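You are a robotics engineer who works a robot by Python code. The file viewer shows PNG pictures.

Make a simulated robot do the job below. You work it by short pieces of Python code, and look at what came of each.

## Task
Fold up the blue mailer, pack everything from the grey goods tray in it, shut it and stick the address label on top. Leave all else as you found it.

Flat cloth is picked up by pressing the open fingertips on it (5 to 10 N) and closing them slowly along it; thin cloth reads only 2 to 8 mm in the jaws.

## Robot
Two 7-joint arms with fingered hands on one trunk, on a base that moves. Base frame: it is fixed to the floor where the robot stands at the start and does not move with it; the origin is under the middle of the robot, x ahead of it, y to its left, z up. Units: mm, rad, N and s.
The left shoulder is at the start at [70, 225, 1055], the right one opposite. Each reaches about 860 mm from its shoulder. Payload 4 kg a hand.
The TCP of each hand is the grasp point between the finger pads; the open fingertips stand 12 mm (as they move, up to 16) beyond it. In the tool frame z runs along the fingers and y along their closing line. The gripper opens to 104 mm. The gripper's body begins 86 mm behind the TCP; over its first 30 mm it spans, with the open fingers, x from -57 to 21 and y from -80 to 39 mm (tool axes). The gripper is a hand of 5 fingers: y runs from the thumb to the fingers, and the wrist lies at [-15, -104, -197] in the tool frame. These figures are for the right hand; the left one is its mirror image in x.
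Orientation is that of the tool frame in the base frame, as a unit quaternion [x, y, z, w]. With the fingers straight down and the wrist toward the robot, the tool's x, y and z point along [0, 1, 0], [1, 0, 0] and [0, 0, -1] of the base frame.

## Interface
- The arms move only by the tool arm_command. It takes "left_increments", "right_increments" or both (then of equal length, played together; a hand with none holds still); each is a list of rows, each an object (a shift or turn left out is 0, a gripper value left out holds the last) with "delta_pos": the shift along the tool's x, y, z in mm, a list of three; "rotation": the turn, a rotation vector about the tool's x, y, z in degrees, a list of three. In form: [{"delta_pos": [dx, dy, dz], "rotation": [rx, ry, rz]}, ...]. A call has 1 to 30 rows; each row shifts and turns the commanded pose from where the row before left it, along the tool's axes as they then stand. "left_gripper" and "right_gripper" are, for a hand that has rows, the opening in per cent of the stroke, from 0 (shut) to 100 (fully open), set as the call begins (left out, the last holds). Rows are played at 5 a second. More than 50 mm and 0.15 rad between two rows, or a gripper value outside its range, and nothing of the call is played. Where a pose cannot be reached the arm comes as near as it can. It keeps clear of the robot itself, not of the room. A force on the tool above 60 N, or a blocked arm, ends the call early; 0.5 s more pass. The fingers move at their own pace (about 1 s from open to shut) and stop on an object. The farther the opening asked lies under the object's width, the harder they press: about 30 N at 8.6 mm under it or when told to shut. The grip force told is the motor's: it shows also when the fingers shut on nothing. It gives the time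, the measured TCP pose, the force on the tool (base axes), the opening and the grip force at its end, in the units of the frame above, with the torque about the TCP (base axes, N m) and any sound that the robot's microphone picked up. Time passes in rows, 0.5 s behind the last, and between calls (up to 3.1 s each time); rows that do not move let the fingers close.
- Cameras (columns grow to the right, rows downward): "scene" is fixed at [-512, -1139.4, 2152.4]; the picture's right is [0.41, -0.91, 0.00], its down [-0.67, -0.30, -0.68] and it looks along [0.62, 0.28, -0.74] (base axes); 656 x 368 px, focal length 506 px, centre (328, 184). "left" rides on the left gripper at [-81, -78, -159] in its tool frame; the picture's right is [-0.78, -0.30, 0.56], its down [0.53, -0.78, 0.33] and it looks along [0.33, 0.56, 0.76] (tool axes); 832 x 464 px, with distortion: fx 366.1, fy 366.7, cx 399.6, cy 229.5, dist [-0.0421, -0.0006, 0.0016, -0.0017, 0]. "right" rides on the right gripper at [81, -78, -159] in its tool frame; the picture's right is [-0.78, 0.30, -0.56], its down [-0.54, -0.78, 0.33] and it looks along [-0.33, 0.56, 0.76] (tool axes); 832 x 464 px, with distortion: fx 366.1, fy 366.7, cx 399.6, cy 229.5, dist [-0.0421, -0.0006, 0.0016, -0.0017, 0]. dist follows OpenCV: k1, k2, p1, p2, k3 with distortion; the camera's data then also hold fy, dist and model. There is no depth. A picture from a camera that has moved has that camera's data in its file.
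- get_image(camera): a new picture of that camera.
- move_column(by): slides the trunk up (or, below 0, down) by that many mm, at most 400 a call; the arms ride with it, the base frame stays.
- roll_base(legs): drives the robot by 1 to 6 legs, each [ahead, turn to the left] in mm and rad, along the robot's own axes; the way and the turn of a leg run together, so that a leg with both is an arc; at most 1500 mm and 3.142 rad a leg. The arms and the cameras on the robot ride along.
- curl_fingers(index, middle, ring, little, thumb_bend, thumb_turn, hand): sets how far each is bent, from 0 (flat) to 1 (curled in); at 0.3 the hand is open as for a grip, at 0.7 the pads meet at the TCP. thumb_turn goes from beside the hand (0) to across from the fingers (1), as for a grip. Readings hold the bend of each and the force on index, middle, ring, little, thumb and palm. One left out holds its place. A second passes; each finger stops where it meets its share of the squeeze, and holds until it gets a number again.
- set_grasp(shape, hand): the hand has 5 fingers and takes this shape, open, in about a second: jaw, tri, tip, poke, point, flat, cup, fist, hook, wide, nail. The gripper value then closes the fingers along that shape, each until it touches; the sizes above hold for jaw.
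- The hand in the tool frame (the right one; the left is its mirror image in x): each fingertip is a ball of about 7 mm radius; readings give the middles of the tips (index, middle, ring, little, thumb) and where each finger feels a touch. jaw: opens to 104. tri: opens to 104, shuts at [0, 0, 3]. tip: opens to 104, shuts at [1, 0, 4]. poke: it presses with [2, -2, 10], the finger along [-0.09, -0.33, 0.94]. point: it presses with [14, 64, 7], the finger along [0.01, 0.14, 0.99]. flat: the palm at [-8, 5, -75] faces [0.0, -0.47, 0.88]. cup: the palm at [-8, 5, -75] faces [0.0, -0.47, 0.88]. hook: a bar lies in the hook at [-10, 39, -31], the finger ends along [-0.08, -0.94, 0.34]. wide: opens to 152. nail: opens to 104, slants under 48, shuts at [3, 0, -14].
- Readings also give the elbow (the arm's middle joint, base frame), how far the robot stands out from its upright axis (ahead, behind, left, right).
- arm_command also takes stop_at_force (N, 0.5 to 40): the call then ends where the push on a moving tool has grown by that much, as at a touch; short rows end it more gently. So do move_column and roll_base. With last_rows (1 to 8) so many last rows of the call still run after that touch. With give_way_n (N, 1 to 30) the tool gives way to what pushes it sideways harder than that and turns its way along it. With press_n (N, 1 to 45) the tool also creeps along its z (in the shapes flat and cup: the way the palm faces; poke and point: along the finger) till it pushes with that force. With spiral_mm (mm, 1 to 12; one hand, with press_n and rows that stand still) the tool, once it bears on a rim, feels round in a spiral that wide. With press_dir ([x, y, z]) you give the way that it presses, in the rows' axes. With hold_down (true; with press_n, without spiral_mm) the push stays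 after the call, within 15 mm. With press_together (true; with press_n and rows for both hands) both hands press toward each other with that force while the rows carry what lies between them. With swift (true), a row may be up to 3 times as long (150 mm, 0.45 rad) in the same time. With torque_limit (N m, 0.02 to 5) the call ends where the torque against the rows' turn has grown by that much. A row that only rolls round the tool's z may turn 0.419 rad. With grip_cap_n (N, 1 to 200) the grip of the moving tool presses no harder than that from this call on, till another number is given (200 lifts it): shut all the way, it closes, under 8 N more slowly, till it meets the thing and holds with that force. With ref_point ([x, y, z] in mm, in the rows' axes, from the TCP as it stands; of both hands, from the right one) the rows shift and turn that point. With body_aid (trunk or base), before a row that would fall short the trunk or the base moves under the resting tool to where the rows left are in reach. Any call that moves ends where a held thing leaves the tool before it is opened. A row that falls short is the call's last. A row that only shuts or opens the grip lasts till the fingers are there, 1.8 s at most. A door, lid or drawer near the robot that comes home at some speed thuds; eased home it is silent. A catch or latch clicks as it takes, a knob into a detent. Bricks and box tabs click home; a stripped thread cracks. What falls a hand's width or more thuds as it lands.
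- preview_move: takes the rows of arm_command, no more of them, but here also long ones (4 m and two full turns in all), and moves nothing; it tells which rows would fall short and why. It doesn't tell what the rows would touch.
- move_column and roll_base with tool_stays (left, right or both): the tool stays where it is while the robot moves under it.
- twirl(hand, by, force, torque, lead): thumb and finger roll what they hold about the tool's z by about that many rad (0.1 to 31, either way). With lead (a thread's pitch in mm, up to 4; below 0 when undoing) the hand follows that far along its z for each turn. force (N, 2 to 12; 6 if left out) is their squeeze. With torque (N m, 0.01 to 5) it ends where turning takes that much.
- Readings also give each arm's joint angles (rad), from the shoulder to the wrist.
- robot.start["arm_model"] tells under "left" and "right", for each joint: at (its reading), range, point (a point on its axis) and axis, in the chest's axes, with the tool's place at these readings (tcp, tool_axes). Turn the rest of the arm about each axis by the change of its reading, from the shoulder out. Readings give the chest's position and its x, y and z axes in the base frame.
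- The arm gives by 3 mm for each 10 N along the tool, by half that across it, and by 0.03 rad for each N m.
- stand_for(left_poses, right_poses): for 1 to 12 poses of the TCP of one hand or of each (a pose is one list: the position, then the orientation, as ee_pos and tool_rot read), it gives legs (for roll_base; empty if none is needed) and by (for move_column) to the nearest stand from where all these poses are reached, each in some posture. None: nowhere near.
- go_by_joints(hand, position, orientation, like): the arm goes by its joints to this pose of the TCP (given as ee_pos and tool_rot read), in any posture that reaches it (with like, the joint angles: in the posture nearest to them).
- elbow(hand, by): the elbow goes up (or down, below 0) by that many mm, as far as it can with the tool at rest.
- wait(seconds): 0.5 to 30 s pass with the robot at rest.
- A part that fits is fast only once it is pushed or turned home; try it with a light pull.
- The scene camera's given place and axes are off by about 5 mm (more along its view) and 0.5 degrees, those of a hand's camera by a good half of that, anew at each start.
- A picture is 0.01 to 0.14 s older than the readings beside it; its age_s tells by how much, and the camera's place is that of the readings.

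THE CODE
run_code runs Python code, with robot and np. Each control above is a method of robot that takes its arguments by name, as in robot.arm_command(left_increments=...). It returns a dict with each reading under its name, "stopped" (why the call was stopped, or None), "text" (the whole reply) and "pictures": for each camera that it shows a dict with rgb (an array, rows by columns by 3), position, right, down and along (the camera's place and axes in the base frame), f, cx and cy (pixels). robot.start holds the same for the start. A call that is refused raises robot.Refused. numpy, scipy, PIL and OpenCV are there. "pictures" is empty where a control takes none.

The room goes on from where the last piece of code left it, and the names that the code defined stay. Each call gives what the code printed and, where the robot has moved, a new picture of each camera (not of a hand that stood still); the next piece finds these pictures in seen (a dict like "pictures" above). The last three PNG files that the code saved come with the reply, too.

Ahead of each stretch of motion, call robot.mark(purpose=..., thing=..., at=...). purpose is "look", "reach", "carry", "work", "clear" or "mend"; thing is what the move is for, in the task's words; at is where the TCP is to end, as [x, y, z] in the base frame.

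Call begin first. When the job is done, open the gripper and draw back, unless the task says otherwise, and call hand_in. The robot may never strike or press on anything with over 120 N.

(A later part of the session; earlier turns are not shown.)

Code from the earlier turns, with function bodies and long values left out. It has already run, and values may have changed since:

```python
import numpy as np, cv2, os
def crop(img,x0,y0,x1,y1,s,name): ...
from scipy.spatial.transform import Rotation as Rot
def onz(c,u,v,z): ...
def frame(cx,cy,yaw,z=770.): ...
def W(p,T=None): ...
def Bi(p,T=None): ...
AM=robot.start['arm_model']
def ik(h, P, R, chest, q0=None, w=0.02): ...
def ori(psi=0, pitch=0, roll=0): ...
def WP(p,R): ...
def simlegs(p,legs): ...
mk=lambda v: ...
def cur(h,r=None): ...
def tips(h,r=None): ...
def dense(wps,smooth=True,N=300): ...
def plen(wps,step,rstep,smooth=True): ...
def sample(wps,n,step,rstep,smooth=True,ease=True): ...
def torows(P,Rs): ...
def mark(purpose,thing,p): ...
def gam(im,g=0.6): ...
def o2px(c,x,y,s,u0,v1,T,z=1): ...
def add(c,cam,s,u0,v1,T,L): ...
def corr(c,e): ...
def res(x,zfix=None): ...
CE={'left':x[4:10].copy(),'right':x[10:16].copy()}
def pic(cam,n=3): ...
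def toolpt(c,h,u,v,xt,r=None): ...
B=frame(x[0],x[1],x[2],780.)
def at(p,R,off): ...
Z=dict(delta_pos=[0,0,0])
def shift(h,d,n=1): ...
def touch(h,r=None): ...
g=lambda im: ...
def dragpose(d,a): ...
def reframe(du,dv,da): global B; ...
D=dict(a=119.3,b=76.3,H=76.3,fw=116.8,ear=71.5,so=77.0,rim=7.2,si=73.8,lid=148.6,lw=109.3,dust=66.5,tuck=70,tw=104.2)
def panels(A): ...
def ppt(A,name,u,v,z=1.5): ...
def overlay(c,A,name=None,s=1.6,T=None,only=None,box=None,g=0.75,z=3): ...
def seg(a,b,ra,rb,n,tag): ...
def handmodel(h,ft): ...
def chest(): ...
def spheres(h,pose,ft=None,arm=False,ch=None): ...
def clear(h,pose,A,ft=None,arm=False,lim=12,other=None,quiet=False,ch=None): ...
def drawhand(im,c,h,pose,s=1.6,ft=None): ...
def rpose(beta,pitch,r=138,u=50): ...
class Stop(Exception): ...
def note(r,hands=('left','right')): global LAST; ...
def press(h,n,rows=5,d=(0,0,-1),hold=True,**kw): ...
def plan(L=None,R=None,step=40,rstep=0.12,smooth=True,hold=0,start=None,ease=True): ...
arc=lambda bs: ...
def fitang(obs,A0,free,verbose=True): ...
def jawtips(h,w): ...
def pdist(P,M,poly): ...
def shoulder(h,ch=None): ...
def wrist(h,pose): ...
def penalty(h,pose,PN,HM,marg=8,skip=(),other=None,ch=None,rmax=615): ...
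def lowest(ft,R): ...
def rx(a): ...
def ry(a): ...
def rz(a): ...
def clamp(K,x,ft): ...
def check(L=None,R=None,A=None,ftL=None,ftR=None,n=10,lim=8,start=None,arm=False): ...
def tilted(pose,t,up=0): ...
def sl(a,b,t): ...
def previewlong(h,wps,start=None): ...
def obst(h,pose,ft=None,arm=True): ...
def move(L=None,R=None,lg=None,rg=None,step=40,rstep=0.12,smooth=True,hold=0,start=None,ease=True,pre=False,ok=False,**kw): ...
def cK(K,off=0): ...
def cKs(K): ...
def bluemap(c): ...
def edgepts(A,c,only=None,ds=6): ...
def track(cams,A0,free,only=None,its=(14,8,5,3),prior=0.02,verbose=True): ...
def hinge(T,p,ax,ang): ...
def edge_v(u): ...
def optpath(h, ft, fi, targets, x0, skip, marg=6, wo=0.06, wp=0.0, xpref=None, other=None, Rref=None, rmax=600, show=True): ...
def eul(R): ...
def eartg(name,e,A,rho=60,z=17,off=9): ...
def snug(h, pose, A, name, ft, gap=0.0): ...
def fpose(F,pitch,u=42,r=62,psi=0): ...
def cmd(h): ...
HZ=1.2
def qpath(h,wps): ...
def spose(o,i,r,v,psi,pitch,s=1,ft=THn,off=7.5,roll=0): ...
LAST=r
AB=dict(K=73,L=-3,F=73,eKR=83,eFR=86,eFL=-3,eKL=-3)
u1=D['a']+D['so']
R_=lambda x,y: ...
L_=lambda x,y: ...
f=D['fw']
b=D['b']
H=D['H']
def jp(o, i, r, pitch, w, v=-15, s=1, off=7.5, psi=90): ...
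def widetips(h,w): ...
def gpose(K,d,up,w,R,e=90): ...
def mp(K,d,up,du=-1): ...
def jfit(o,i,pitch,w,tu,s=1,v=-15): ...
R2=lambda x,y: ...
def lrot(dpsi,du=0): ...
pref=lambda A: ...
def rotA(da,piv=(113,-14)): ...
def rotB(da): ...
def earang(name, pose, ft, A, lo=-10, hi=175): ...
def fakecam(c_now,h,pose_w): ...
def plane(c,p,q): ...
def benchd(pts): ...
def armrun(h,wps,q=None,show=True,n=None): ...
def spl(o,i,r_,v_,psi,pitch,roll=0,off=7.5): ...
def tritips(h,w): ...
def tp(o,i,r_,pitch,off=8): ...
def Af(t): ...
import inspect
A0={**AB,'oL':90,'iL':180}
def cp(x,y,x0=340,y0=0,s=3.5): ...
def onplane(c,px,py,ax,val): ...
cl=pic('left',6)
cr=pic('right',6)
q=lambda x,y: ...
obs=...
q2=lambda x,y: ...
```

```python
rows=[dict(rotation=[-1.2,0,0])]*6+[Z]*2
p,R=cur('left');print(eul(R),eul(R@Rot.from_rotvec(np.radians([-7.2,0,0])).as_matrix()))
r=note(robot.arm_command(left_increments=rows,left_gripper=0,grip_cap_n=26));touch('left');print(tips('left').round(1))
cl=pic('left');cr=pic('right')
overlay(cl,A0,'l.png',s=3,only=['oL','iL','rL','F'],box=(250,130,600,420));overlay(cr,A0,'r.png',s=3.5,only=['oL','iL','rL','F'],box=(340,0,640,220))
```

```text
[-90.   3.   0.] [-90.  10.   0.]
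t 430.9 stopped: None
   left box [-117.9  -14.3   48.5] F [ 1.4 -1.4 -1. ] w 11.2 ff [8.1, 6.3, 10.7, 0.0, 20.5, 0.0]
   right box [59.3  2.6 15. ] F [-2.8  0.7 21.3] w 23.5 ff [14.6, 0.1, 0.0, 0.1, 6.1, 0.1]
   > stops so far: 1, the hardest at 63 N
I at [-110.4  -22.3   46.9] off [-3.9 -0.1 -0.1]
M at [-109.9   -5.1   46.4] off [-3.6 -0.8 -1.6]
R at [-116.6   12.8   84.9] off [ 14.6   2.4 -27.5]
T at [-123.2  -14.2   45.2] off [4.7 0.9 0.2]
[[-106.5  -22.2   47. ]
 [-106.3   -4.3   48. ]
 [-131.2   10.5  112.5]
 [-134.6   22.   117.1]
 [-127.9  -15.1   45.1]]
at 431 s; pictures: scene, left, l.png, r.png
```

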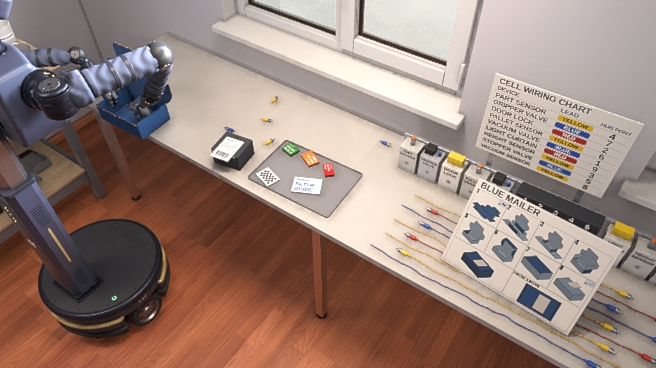

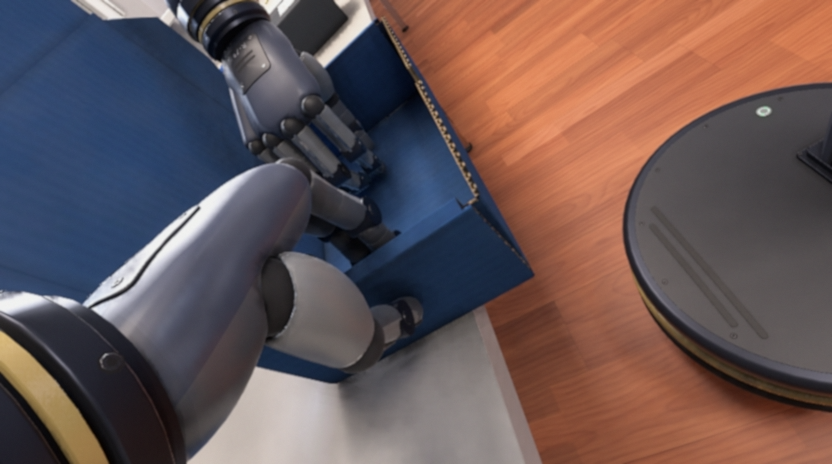

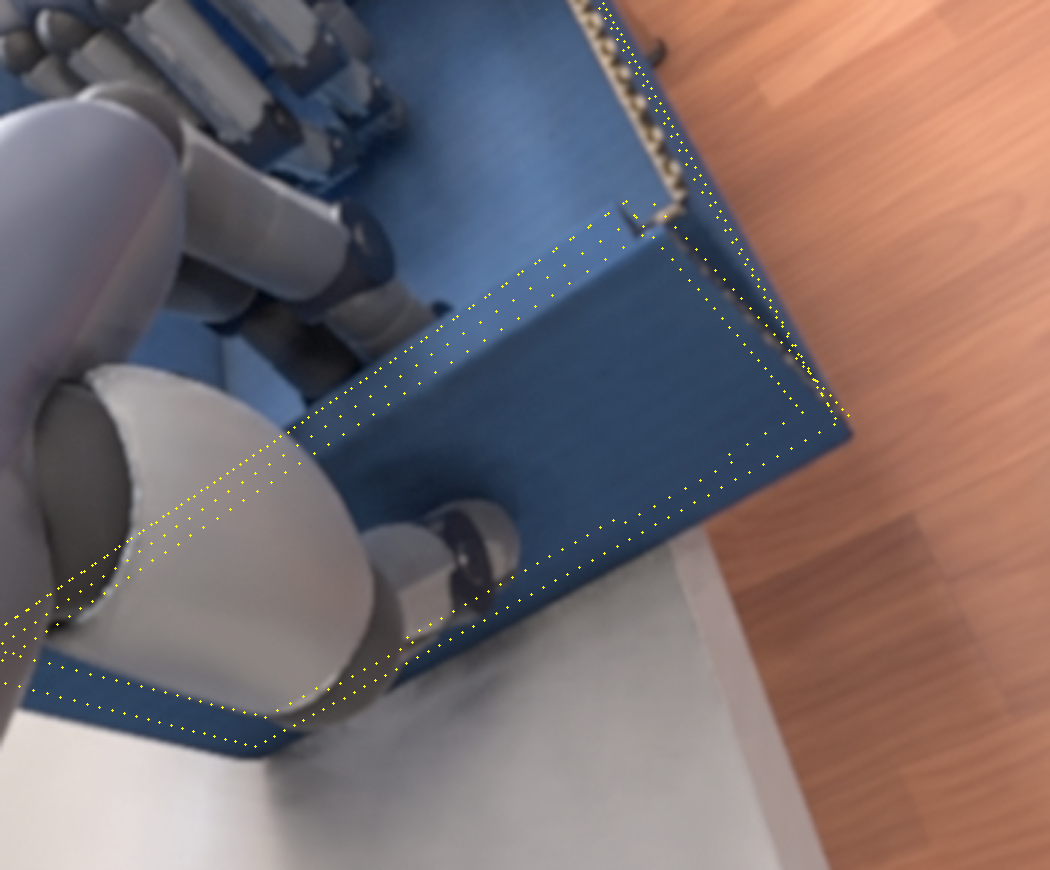

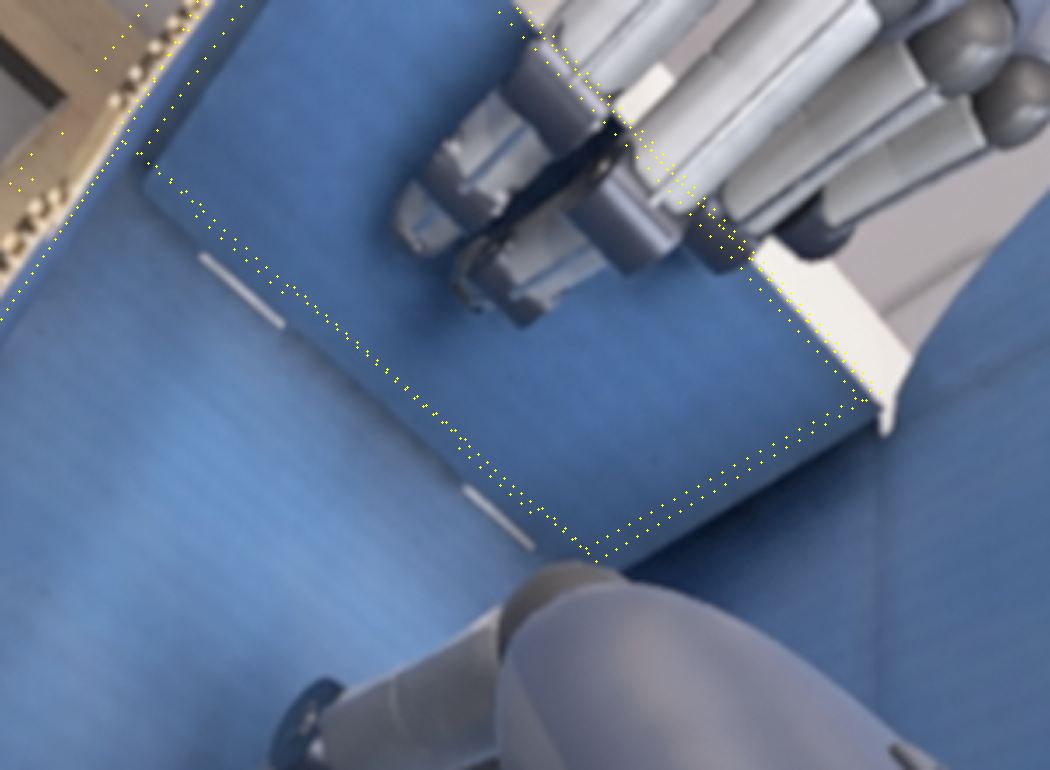

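```python
print('tab1a',onplane(cr,*cp(200,260),2,3).round(1),'tab1b',onplane(cr,*cp(281,330),2,3).round(1),'tab2a',onplane(cr,*cp(463,491),2,3).round(1),'tab2b',onplane(cr,*cp(531,550),2,3).round(1))
rows=[dict(rotation=[-1.0,0,0],delta_pos=[0,0,-0.25])]*5+[Z]*3
r=note(robot.arm_command(left_increments=rows,left_gripper=0,grip_cap_n=32));touch('left');print(tips('left').round(1))
cl=pic('left');cr=pic('right')
overlay(cl,A0,'l.png',s=3,only=['oL','iL','rL','F'],box=(250,130,600,420));crop(gam(cr['rgb'],0.75),340,0,640,220,3.5,'r.png')
```

```text
tab1a [-100.5  -47.9    3. ] tab1b [-100.5  -25.1    3. ] tab2a [-99.8  31.3   3. ] tab2b [-100.    54.4    3. ]
t 432.6 stopped: None
   left box [-119.3  -13.4   48.5] F [-0.3 -2.8 -1.9] w 6.9 ff [11.7, 9.8, 9.7, 0.0, 25.5, 0.0]
   right box [59.5  2.3 14.6] F [-1.9  0.4 20.9] w 26.4 ff [10.2, 0.0, 0.0, 0.0, 10.6, 0.1]
   > stops so far: 1, the hardest at 63 N
I at [-114.6  -18.2   47.8] off [-4.9  0.6  0.6]
M at [-114.1   -6.2   48.2] off [-3.8  0.5  0.1]
R at [-119.1   15.1   82.7] off [ 18.8   3.8 -28.4]
T at [-123.4  -13.6   45. ] off [ 5.2 -0.3  0.6]
[[-109.7  -18.8   47.2]
 [-110.3   -6.7   48.1]
 [-138.    11.4  111.1]
 [-141.7   23.   115.5]
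 [-128.6  -13.3   44.4]]
at 433 s; pictures: scene, left, l.png, r.png
```

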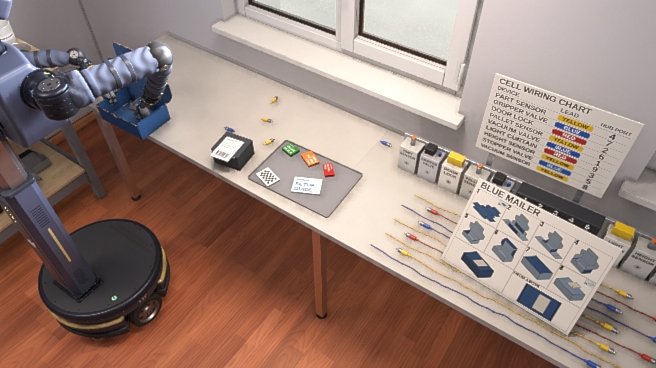

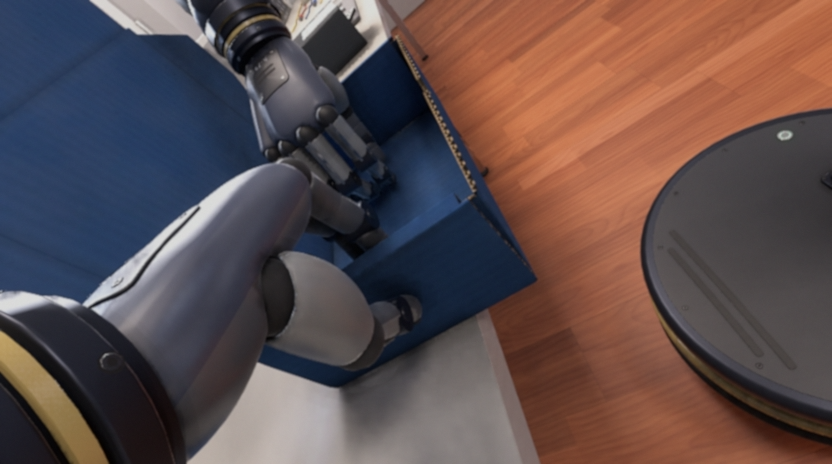

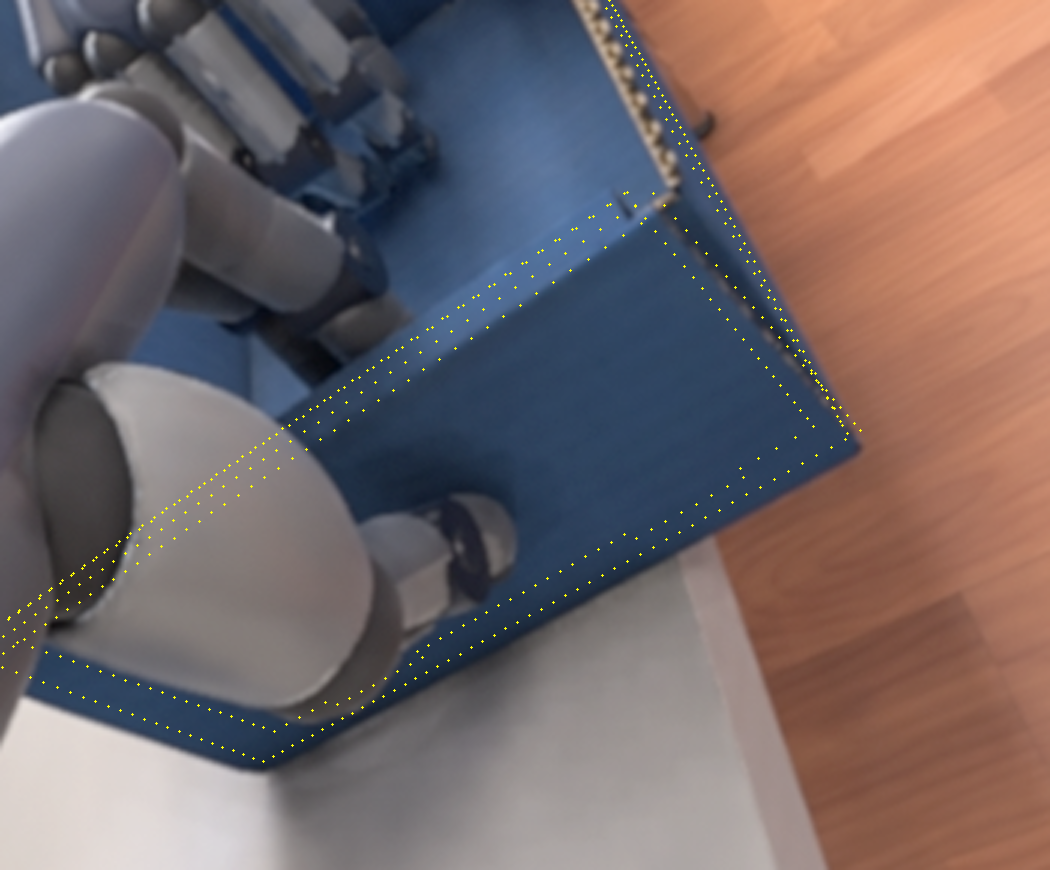

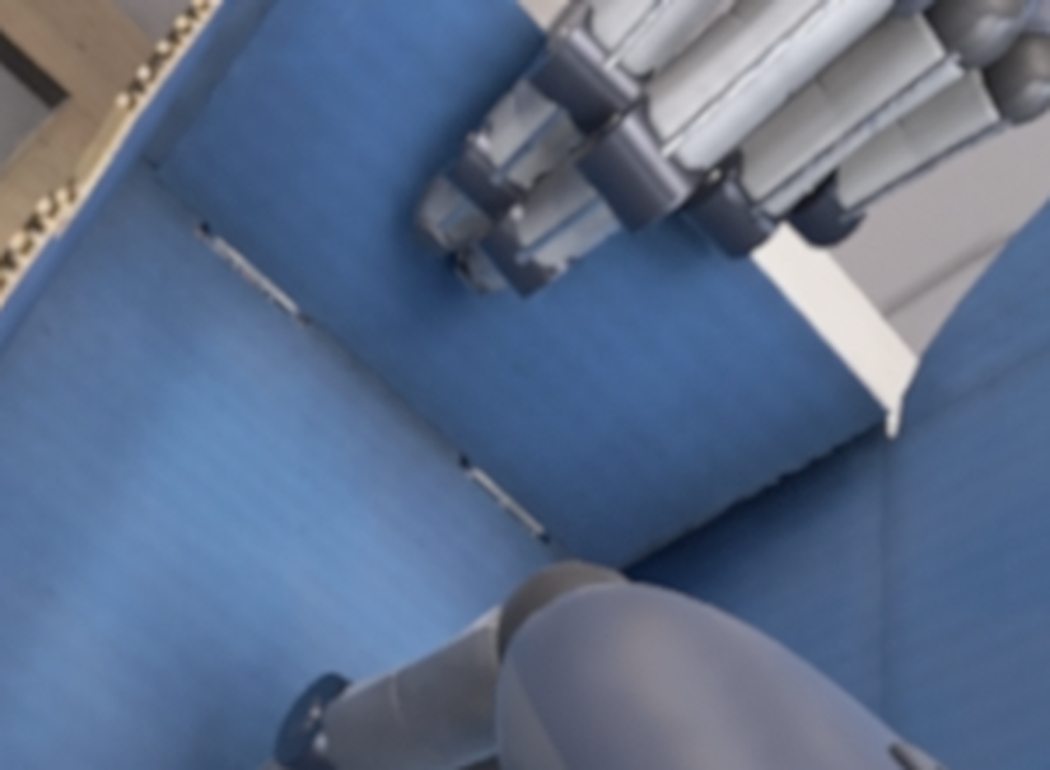

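```python
mark('work','left inner wall of the blue mailer (tabs into slots)',cur('left')[0]+[0,0,-4])
rows=[dict(rotation=[1.3,0,0])]*7+[Z]*5
dv=[float(v) for v in cur('left')[1].T@np.array([0,0,-1.])]
r=note(robot.arm_command(left_increments=rows,left_gripper=0,grip_cap_n=12,press_n=25,press_dir=dv));touch('left');print(tips('left').round(1),eul(cur('left')[1]))
cl=pic('left');cr=pic('right')
overlay(cl,A0,'l.png',s=3,only=['oL','iL','rL','F'],box=(250,130,600,420));crop(gam(cr['rgb'],0.75),340,0,640,220,3.5,'r.png')
```

```text
t 435.2 stopped: None
   left box [-118.1  -12.5   45.2] F [-5.4 -4.  25. ] w 10.9 ff [4.6, 4.0, 15.7, 0.1, 14.7, 0.0]
   right box [58.7  2.7 14.5] F [-2.7  3.  18. ] w 26.3 ff [10.7, 0.1, 0.0, 0.0, 7.9, 0.1]
   > heard: click, click
   > stops so far: 1, the hardest at 63 N
I at [-112.5  -20.4   42.1] off [-3.9 -0.2 -1.9]
M at [-113.7   -3.4   44.1] off [-5.6  0.1  0.4]
R at [-117.5   14.3   82.2] off [ 11.5   2.9 -29.8]
T at [-122.9  -13.4   43.2] off [4.5 0.8 0.9]
[[-108.6  -20.2   44. ]
 [-108.1   -3.5   43.6]
 [-128.9   11.4  112. ]
 [-130.5   23.   116.4]
 [-127.4  -14.2   42.3]] [-90.   6.   1.]
at 435 s; pictures: scene, left, l.png, r.png
```

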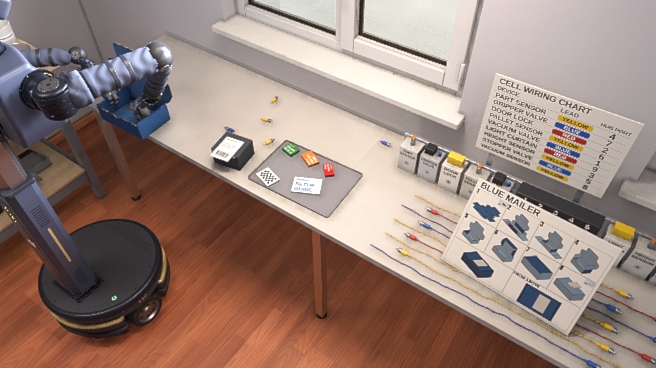

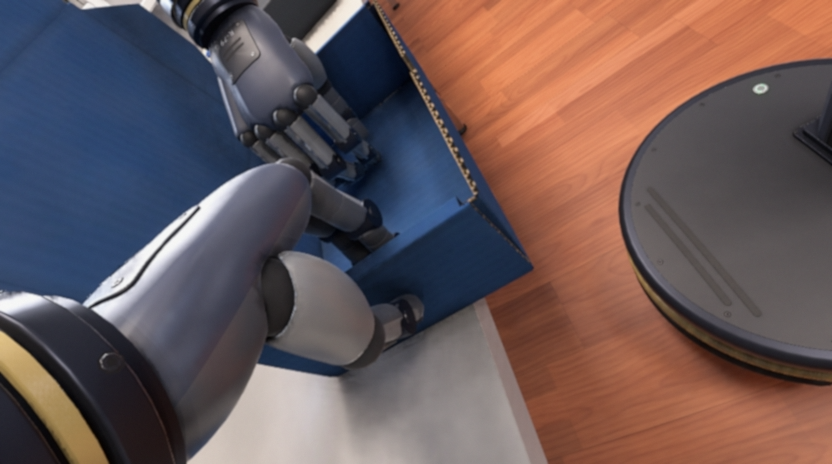

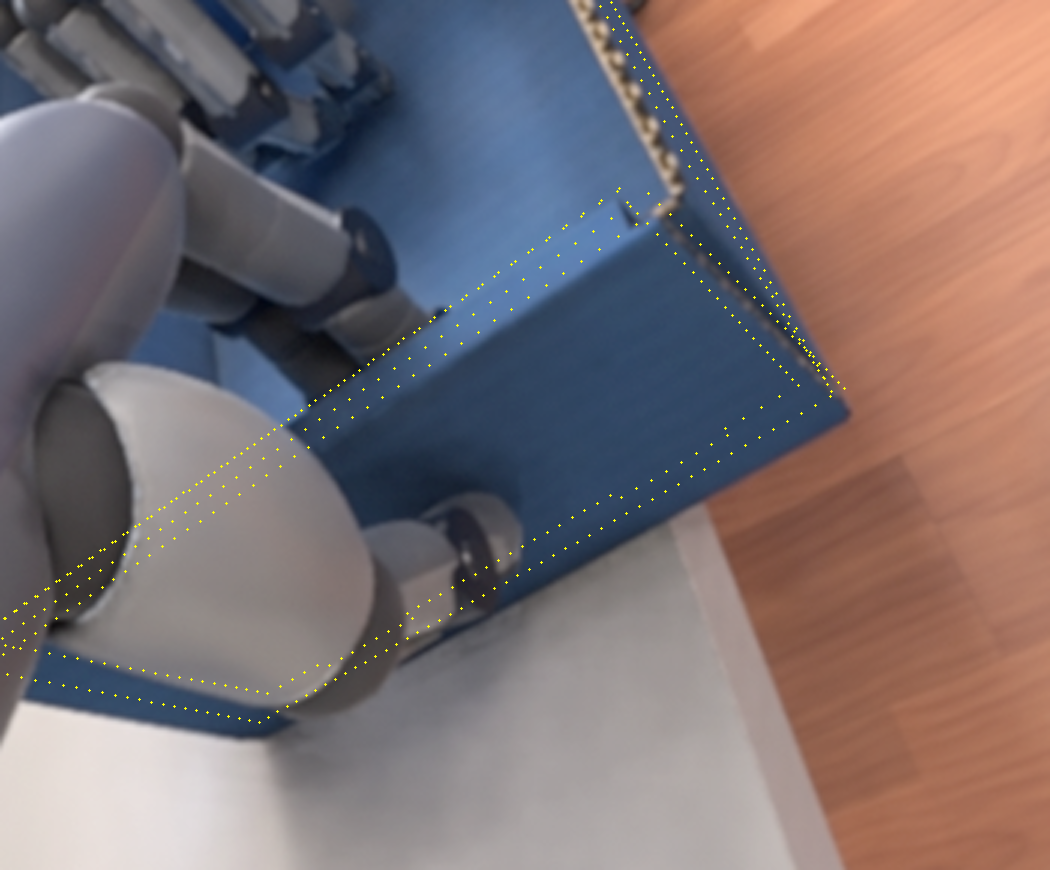

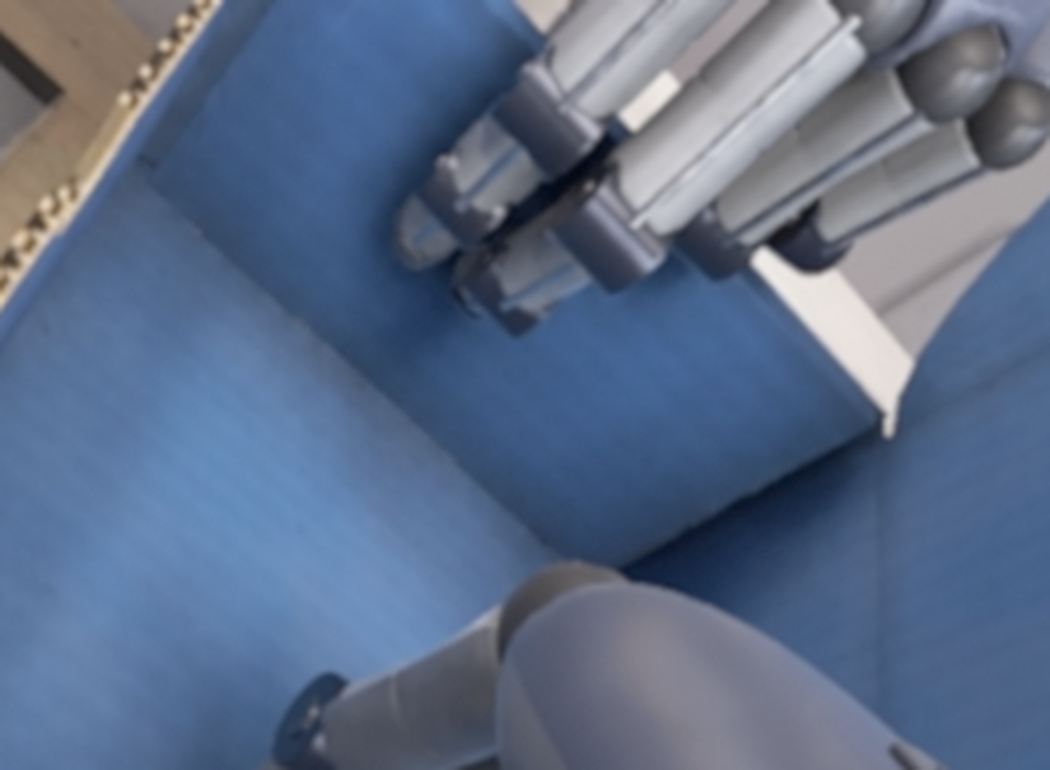

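```python
cs=pic('scene',8)
crop(cs['rgb'],195,110,375,230,6.5,'s.png')
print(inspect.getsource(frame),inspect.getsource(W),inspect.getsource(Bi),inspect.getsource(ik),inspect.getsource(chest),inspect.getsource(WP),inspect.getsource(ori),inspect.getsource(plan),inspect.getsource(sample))
print(LAST['text'])
print(CE.keys())
```

```text
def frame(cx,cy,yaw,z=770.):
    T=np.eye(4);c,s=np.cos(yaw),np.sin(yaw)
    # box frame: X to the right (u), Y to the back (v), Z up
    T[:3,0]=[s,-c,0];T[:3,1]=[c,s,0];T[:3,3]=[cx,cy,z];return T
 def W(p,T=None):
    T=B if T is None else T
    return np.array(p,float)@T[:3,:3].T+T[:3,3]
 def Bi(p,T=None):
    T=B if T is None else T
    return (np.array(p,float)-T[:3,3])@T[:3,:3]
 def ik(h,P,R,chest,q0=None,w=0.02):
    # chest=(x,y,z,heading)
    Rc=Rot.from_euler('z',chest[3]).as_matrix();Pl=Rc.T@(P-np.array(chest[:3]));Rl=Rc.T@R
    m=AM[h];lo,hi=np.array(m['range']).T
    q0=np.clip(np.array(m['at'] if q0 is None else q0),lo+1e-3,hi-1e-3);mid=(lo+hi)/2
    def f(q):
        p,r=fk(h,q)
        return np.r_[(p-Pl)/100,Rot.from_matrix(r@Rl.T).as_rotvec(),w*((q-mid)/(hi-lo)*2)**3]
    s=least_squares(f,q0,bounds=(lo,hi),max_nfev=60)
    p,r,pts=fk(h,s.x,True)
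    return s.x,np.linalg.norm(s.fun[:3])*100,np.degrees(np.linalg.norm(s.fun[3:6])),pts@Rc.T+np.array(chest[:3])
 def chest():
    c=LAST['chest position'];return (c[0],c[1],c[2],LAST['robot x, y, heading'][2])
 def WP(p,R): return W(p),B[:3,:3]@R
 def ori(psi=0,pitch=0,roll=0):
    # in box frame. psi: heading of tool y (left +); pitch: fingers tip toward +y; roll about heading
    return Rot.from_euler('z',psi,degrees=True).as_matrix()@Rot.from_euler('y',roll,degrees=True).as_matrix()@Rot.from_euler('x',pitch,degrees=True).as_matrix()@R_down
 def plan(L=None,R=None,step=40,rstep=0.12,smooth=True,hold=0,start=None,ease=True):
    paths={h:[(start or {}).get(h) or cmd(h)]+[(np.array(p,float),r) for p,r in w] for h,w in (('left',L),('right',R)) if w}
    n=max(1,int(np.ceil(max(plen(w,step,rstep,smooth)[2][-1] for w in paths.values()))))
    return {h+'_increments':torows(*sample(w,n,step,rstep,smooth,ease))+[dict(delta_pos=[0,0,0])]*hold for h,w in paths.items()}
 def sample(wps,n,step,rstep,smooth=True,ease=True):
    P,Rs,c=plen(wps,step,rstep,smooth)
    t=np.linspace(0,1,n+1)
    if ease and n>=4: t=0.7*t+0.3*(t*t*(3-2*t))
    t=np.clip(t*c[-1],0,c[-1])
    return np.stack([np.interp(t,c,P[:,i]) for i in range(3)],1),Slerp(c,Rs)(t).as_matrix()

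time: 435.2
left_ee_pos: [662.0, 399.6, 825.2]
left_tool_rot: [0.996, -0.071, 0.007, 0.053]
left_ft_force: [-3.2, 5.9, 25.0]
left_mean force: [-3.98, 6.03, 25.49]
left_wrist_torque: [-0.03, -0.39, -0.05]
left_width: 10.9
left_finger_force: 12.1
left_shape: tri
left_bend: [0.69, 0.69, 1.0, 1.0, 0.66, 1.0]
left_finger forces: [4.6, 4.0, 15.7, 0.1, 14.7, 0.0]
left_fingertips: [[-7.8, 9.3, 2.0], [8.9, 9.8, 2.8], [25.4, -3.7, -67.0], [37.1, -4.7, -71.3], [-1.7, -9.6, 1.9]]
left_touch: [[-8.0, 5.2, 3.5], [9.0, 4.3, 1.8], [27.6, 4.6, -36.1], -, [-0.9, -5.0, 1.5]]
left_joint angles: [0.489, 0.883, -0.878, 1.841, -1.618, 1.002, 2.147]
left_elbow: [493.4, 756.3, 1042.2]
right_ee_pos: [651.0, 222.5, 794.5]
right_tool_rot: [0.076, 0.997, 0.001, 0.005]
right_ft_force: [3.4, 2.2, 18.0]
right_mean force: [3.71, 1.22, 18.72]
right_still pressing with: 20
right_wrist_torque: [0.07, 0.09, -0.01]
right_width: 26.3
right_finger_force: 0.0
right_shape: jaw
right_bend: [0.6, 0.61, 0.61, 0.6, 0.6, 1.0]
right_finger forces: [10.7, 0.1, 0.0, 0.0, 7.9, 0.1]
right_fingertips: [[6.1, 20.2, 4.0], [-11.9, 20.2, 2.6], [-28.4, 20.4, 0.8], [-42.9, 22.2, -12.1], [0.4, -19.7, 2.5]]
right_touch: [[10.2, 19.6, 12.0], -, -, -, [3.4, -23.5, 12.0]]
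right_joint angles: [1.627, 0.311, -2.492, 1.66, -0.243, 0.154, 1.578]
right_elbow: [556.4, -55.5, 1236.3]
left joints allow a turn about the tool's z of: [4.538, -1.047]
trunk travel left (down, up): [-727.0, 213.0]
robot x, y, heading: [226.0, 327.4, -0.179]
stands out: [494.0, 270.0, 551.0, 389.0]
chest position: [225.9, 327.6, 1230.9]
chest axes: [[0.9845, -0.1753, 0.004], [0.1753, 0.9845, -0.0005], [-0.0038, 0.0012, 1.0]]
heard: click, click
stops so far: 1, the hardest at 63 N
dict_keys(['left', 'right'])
at 435 s; pictures: s.png
```

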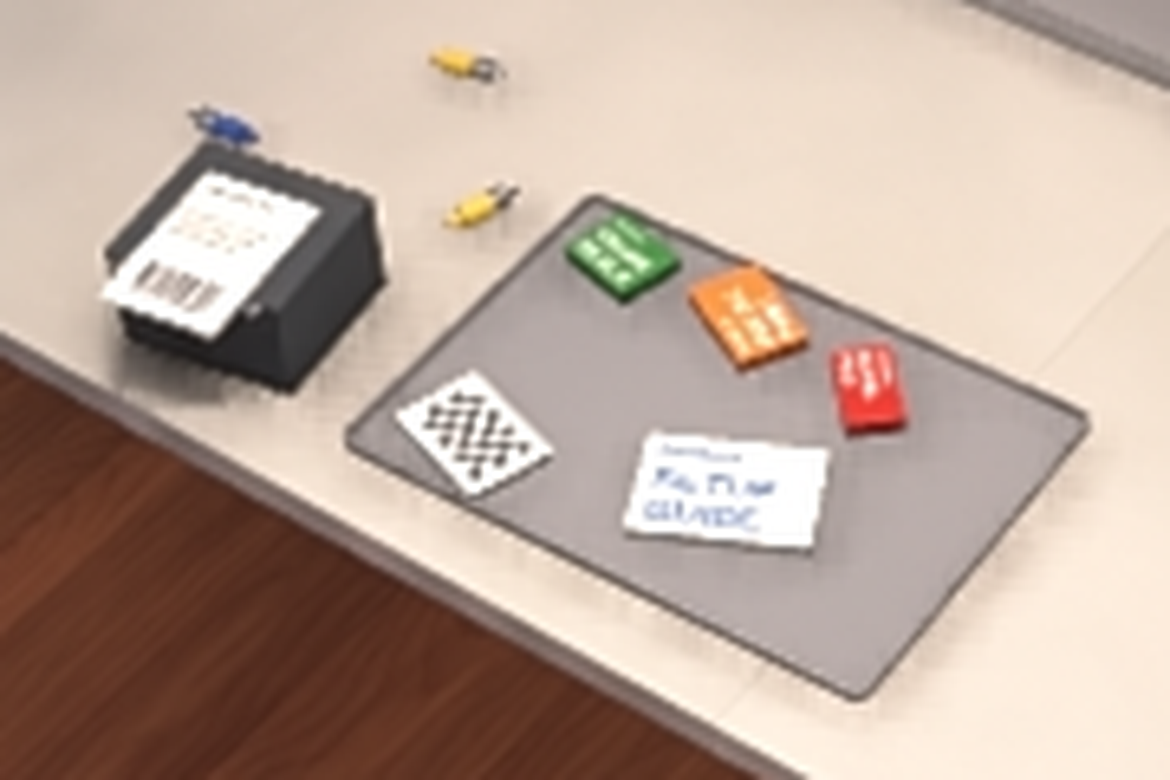

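```python
TB=frame(0,0,-0.181,780)
def sp(x,y,z,x0=195,y0=110,s=6.5):
    px,py=cp(x,y,x0,y0,s);return Bi(onz(cs,px-4,py-1.5,780+z),TB)
pts={'disp bot FR':(290,392,0),'disp bot BR':(388,280,0),'disp bot FL':(128,335,0),'disp top BL':(205,140,70),'disp top BR':(372,197,70),'disp top FR':(278,308,70),'disp top FL':(105,250,70),
'label FL':(100,295,70),'label FR':(212,340,70),'label BR':(322,208,70),'label BL':(212,168,70),'blue plug':(225,125,4),'yellow':(480,207,4),
'tray FL':(343,438,8),'tray FR':(860,703,8),'tray BR':(1092,420,8),'tray BL':(595,190,8),'edge1':(0,330,0),'edge2':(805,778,0)}
for k,v in pts.items(): print(k,sp(*v).round())
G={'green':[(563,252),(620,208),(681,253),(625,295)],'orange':[(688,290),(752,260),(809,335),(745,364)],'red':[(832,347),(890,341),(908,422),(848,428)],
'checker':[(395,413),(472,370),(553,452),(474,498)],'guide':[(647,430),(831,446),(815,549),(622,532)]}
GP={}
for k,v in G.items():
    P=np.array([sp(x,y,14 if k in('green','orange','red') else 6) for x,y in v]);GP[k]=P
    e=np.roll(P,-1,0)-P
    print(k,P.mean(0).round(),np.linalg.norm(e,axis=1).round(),np.degrees(np.arctan2(e[:,1],e[:,0])).round())
print('box',Bi(B[:3,3],TB).round(),'robot',Bi([226,327.4,780],TB).round())
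print(AM['right']['range'],np.array(AM['right']['point']).round())
```

```text
disp bot FR [163. 615.   0.]
disp bot BR [149. 720.   0.]
disp bot FL [ 52. 596.   0.]
disp top BL [ 34. 699.  70.]
disp top BR [149. 717.  70.]
disp top FR [166. 615.  70.]
disp top FL [ 51. 595.  70.]
label FL [ 75. 566.  70.]
label FR [153. 574.  70.]
label BR [131. 693.  70.]
label BL [ 54. 683.  70.]
blue plug [-26. 768.   4.]
yellow [156. 799.   4.]
tray FL [219. 599.   8.]
tray FR [575. 605.   8.]
tray BR [566. 853.   8.]
tray BL [208. 848.   8.]
edge1 [-14. 557.   0.]
edge2 [576. 553.   0.]
green [260. 808.  14.] [51. 56. 48. 54.] [ 85. -11. -97. 171.]
orange [353. 809.  14.] [46. 73. 44. 72.] [  69.  -27. -113.  154.]
red [447. 800.  14.] [34. 67. 35. 67.] [  43.  -47. -138.  133.]
checker [276. 645.   6.] [54. 84. 55. 84.] [  74.  -17. -105.  162.]
guide [424. 693.   6.] [107.  79. 109.  80.] [  27.  -61. -152.  117.]
box [-395.  596.    0.] robot [-363.  163.    0.]
[[-1.15192, 2.96706], [-0.40143, 2.56563], [-2.56563, 2.56563], [0.03491, 2.51327], [-2.86234, 2.86234], [-2.00713, 2.00713], [-3.00197, 3.00197]] [[  70. -155.    0.]
 [  70. -225.    0.]
 [ 132. -302.    3.]
 [ 291. -470.   20.]
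 [ 327. -390.   71.]
 [ 367. -206.  165.]
 [ 400. -206.  121.]]
at 435 s; pictures: none, as the robot has not moved
```

```python
def WT(p,R): return W(p,TB),TB[:3,:3]@R
def chestT(u,v,z,hd=0):
    w=W([u,v,0],TB);return (w[0],w[1],z,-0.181+hd)
tg={'green':([260,808,15],ori(-6)),'orange':([353,809,15],ori(-22)),'red':([447,800,15],ori(-47)),'checker':([276,645,12],ori(-15)),'guide':([424,693,12],ori(28)),
'box0':([-150,650,20],ori(0)),'box90':([-130,650,20],ori(90)),'box45':([-130,650,120],ori(45)),'boxL':([-200,650,20],ori(90))}
q0=np.array([0.8,0.4,-1.2,1.4,-0.3,0.3,0.5])
for st in [(-100,195,1230),(-100,195,1130),(-70,200,1180),(-40,210,1180)]:
    print(st)
    for k,(p,R) in tg.items():
        q,e1,e2,pts=ik('right',*WT(p,R),chestT(*st),LAST['right_joint angles'],w=0.02)
        print('  ',k,q.round(2),round(e1),round(e2),'elbow',Bi(pts[3],TB).round())
```

```text
(-100, 195, 1230)
   green [ 0.89  0.93 -1.29  1.39  0.72 -0.74  0.86] 0 0 elbow [378. 435. 321.]
   orange [ 0.88  0.97 -1.25  1.26  0.72 -0.76  0.99] 0 0 elbow [387. 424. 327.]
   red [ 0.93  0.96 -1.28  1.06  0.71 -0.87  1.27] 0 0 elbow [385. 432. 333.]
   checker [ 0.37  1.26 -1.01  1.96  0.33 -0.89  1.35] 0 0 elbow [434. 318. 344.]
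   guide [ 0.77  1.28 -1.31  1.19 -0.9   0.57  2.03] 0 0 elbow [435. 348. 372.]
   box0 [ 0.75  0.2  -1.42  1.72  0.13 -1.54  1.42] 0 0 elbow [170. 489. 212.]
   box90 [ 1.38  0.35 -2.06  1.54 -1.35  0.43  2.54] 0 0 elbow [222. 574. 382.]
   box45 [ 1.35  0.47 -1.76  1.97  0.74 -0.96  0.97] 0 0 elbow [258. 559. 379.]
   boxL [ 1.31  0.19 -1.95  1.41 -1.48  0.51  2.67] 0 0 elbow [168. 579. 357.]
(-100, 195, 1130)
   green [ 1.86  0.9  -2.57  1.39 -0.77  0.23  3.  ] 6 18 elbow [376. 475. 395.]
   orange [ 1.83  0.99 -2.57  1.24 -0.67  0.27  3.  ] 8 20 elbow [395. 453. 383.]
   red [ 1.77  1.08 -2.57  1.09 -0.45  0.24  3.  ] 12 29 elbow [411. 431. 366.]
   checker [ 1.97  1.56 -2.57  1.86 -1.16  0.2   3.  ] 11 31 elbow [455. 284. 340.]
   guide [ 0.87  1.43 -1.21  1.39 -1.1   0.72  2.3 ] 0 0 elbow [449. 318. 315.]
   box0 [ 1.32  0.19 -1.76  1.9   0.63 -1.57  1.8 ] 0 0 elbow [170. 582. 267.]
   box90 [ 1.53  0.44 -1.93  1.72 -1.39  0.6   2.69] 0 0 elbow [248. 571. 330.]
   box45 [ 1.53  0.49 -1.63  2.05  1.   -1.08  0.92] 0 0 elbow [264. 565. 336.]
   boxL [ 1.81  0.07 -2.31  1.6  -0.72  0.27  2.4 ] 0 0 elbow [133. 589. 414.]
(-70, 200, 1180)
   green [ 1.01  0.97 -1.36  1.56  0.73 -0.87  0.96] 0 0 elbow [416. 445. 296.]
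   orange [ 1.01  1.04 -1.35  1.45  0.73 -0.89  1.09] 0 0 elbow [429. 429. 307.]
   red [ 1.13  1.06 -1.51  1.29  0.76 -0.98  1.4 ] 0 0 elbow [433. 433. 325.]
   checker [ 0.5   1.3  -1.06  2.12  0.4  -1.04  1.37] 0 0 elbow [468. 330. 311.]
   guide [ 0.84  1.39 -1.31  1.43 -1.12  0.56  2.32] 0 0 elbow [476. 332. 351.]
   box0 [ 1.07  0.12 -1.65  1.76  0.41 -1.6   1.67] 0 0 elbow [175. 558. 239.]
   box90 [ 1.7   0.16 -2.35  1.62 -0.82  0.22  2.35] 0 0 elbow [193. 597. 428.]
   box45 [ 1.31  0.4  -1.57  1.98  0.82 -1.14  0.91] 0 0 elbow [265. 572. 321.]
   boxL [ 1.67 -0.03 -2.32  1.47 -0.81  0.24  2.46] 0 0 elbow [131. 599. 420.]
(-40, 210, 1180)
   green [ 0.98  0.94 -1.33  1.63  0.66 -0.94  1.03] 0 0 elbow [440. 458. 287.]
   orange [ 1.05  1.03 -1.42  1.54  0.68 -0.94  1.21] 0 0 elbow [459. 442. 311.]
   red [ 1.08  1.06 -1.44  1.4   0.7  -1.07  1.47] 0 0 elbow [464. 438. 318.]
   checker [ 0.62  1.26 -1.21  2.18  0.35 -1.13  1.46] 0 0 elbow [493. 355. 307.]
   guide [ 0.82  1.42 -1.31  1.55 -1.26  0.51  2.49] 0 0 elbow [508. 335. 356.]
   box0 [ 1.06  0.03 -1.66  1.69  0.41 -1.62  1.69] 0 0 elbow [174. 567. 237.]
   box90 [ 1.75  0.02 -2.42  1.6  -0.48  0.15  2.15] 0 0 elbow [179. 607. 444.]
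   box45 [ 1.41  0.3  -1.67  1.95  0.83 -1.11  1.03] 0 0 elbow [264. 596. 346.]
   boxL [ 1.69 -0.13 -2.35  1.43 -0.69  0.21  2.43] 0 0 elbow [127. 604. 426.]
at 435 s; pictures: none, as the robot has not moved
```

```python
AC={**AB,'oL':90,'iL':180,'eFL':90,'eKL':90,'F':86}
wr=[([62,0,70],ori(90)),([80,-3,102],ori(90)),([112,-6,102],ori(90)),([117,-8,85],ori(90)),([117,-8,56],ori(90))]
check(R=wr,A=AC,ftR=jawtips('right',40),n=14,lim=8)
move(R=wr,pre=True,step=28)
```

```text
1 right [59.  2. 24.] T/rR:-6 T/iR:-6 T/oR:1 T/eKR:3 T/eFR:4
2 right [59.  2. 35.] T/rR:-5 T/iR:-5 T/oR:2 T/eKR:5 T/eFR:6
3 right [60.  1. 47.] T/iR:-2 T/rR:-1 T/oR:5 T/eKR:7 T/eFR:8
4 right [61.  1. 60.] T/iR:-0 T/rR:1 T/oR:6
5 right [62. -0. 73.] T/rR:1 T/iR:1 T/oR:7
6 right [67. -1. 86.] T/iR:7 T/rR:7
7 rows: ['every row is in reach']
at 435 s; pictures: scene
```

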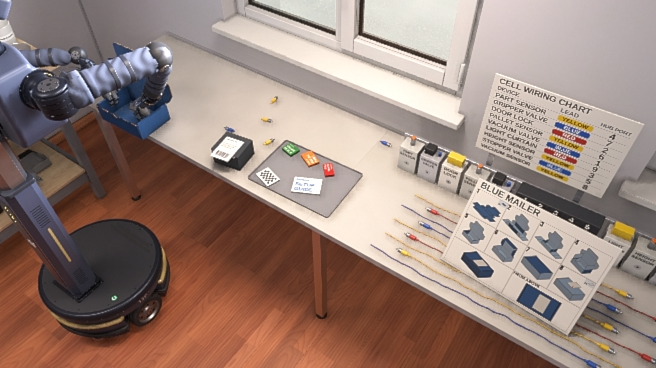

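```python
wr=[([56,1,45],ori(90)),([60,0,80],ori(90)),([82,-3,103],ori(90)),([111,-6,104],ori(90)),([116.5,-8,88],ori(90)),([116.5,-8,58],ori(90))]
check(R=wr,A=AC,ftR=jawtips('right',28),n=14,lim=5)
mark('reach','blue mailer (right wall)',wr[-1][0])
r=move(R=wr,rg=27,step=24);touch('right')
cl=pic('left');overlay(cl,AC,'l.png',s=2.5,only=['oR','iR','rR','F','base'],box=(200,0,600,330))
```

```text
1 right [57.  2. 24.] T/rR:-2 T/iR:-1
2 right [56.  1. 35.] T/rR:2 T/iR:2
t 437.9 stopped: None
   left box [-117.7  -12.1   44.9] F [-4.6 -7.  24.7] w 11.7 ff [4.4, 3.5, 17.6, 0.0, 13.7, 0.1]
   right box [117.8  -7.7  60. ] F [1.  0.7 0.4] w 28.4 ff [0.1, 0.1, 0.0, 0.0, 0.1, 0.1]
   > stops so far: 1, the hardest at 63 N
no touch
at 438 s; pictures: scene, right, l.png
```

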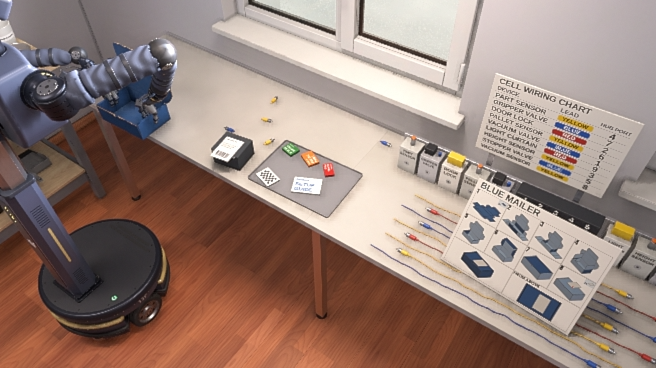

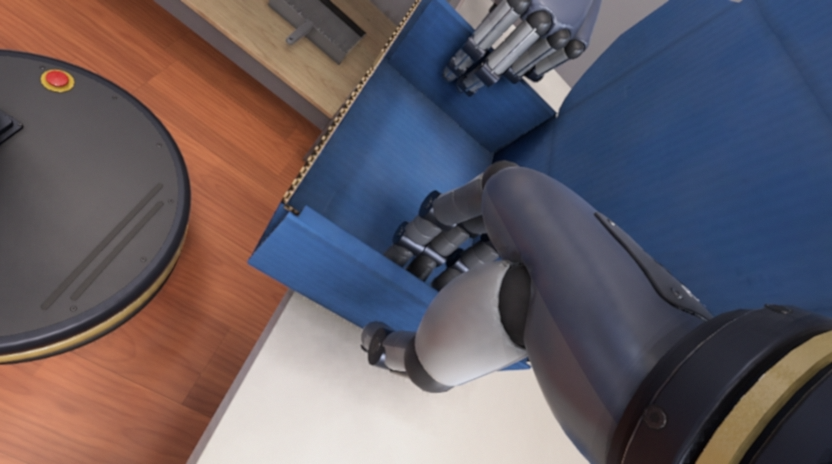

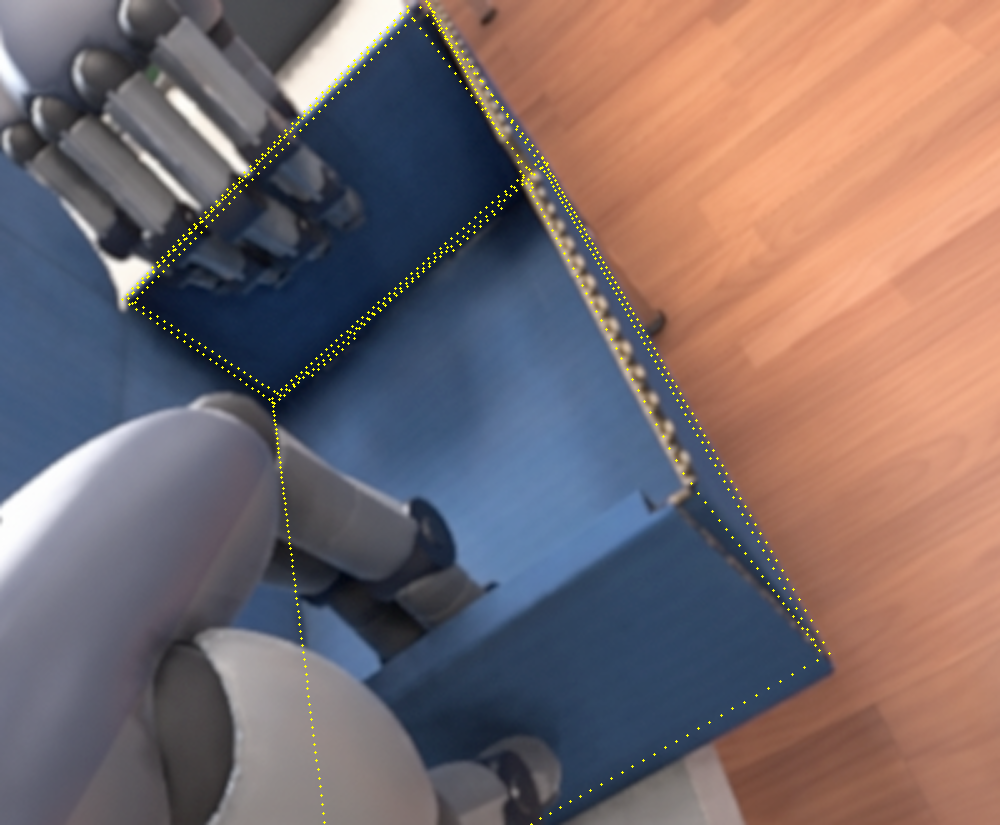

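```python
pL,RL=cur('left');pR,RR=cur('right');print(cmd('left')[0],pL)
mark('carry','blue mailer',pR)
r=move(L=[(pL+[0,0,1.5],RL)],R=[(pR+[-1,0,0],RR)],rg=0,step=3,hold=2,grip_cap_n=12);touch('left');touch('right')
w=W([-150,650,0],TB);B2=frame(w[0],w[1],-0.181,780)
def toB(p,R,T): return Bi(W(p,T)),B[:3,:3].T@T[:3,:3]@R
print(toB(*cur('left'),B2)[0],toB(*cur('right'),B2)[0])
```

```text
[-115.38129614   -9.51538755   29.98910015] [-117.65856757  -12.10172142   44.9       ]
t 439.7 stopped: None
   left box [-120.3  -13.1   49.3] F [ 3.   0.1 -1. ] w 11.2 ff [5.6, 4.8, 0.1, 0.0, 7.8, 0.1]
   right box [116.6  -6.3  59.1] F [-3.1 -0.3 -0.5] w 6.3 ff [7.2, 2.1, 2.0, 2.4, 10.2, 0.1]
   > stops so far: 1, the hardest at 63 N
I at [-114.5  -21.1   46.9] off [-4.7 -0.5  0.5]
M at [-114.5   -3.8   48.2] off [-5.5 -0.6  1.1]
T at [-124.   -14.2   46.8] off [ 5.  -0.1 -0.9]
I at [112.4 -12.1  54.8] off [ 5.   0.2 -0.5]
M at [112.3   4.9  56.3] off [ 6.1 -0.1  0.6]
R at [113.5  22.2  58.1] off [ 6.2  0.9 -0.7]
L at [112.6  36.7  70.4] off [4.1 0.1 0.4]
T at [121.6  -7.1  56.3] off [-5.6 -1.4  0.8]
[125.58890573  37.02436421  49.3       ] [362.65730164  35.86433782  59.1       ]
at 440 s; pictures: scene, right, left
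```

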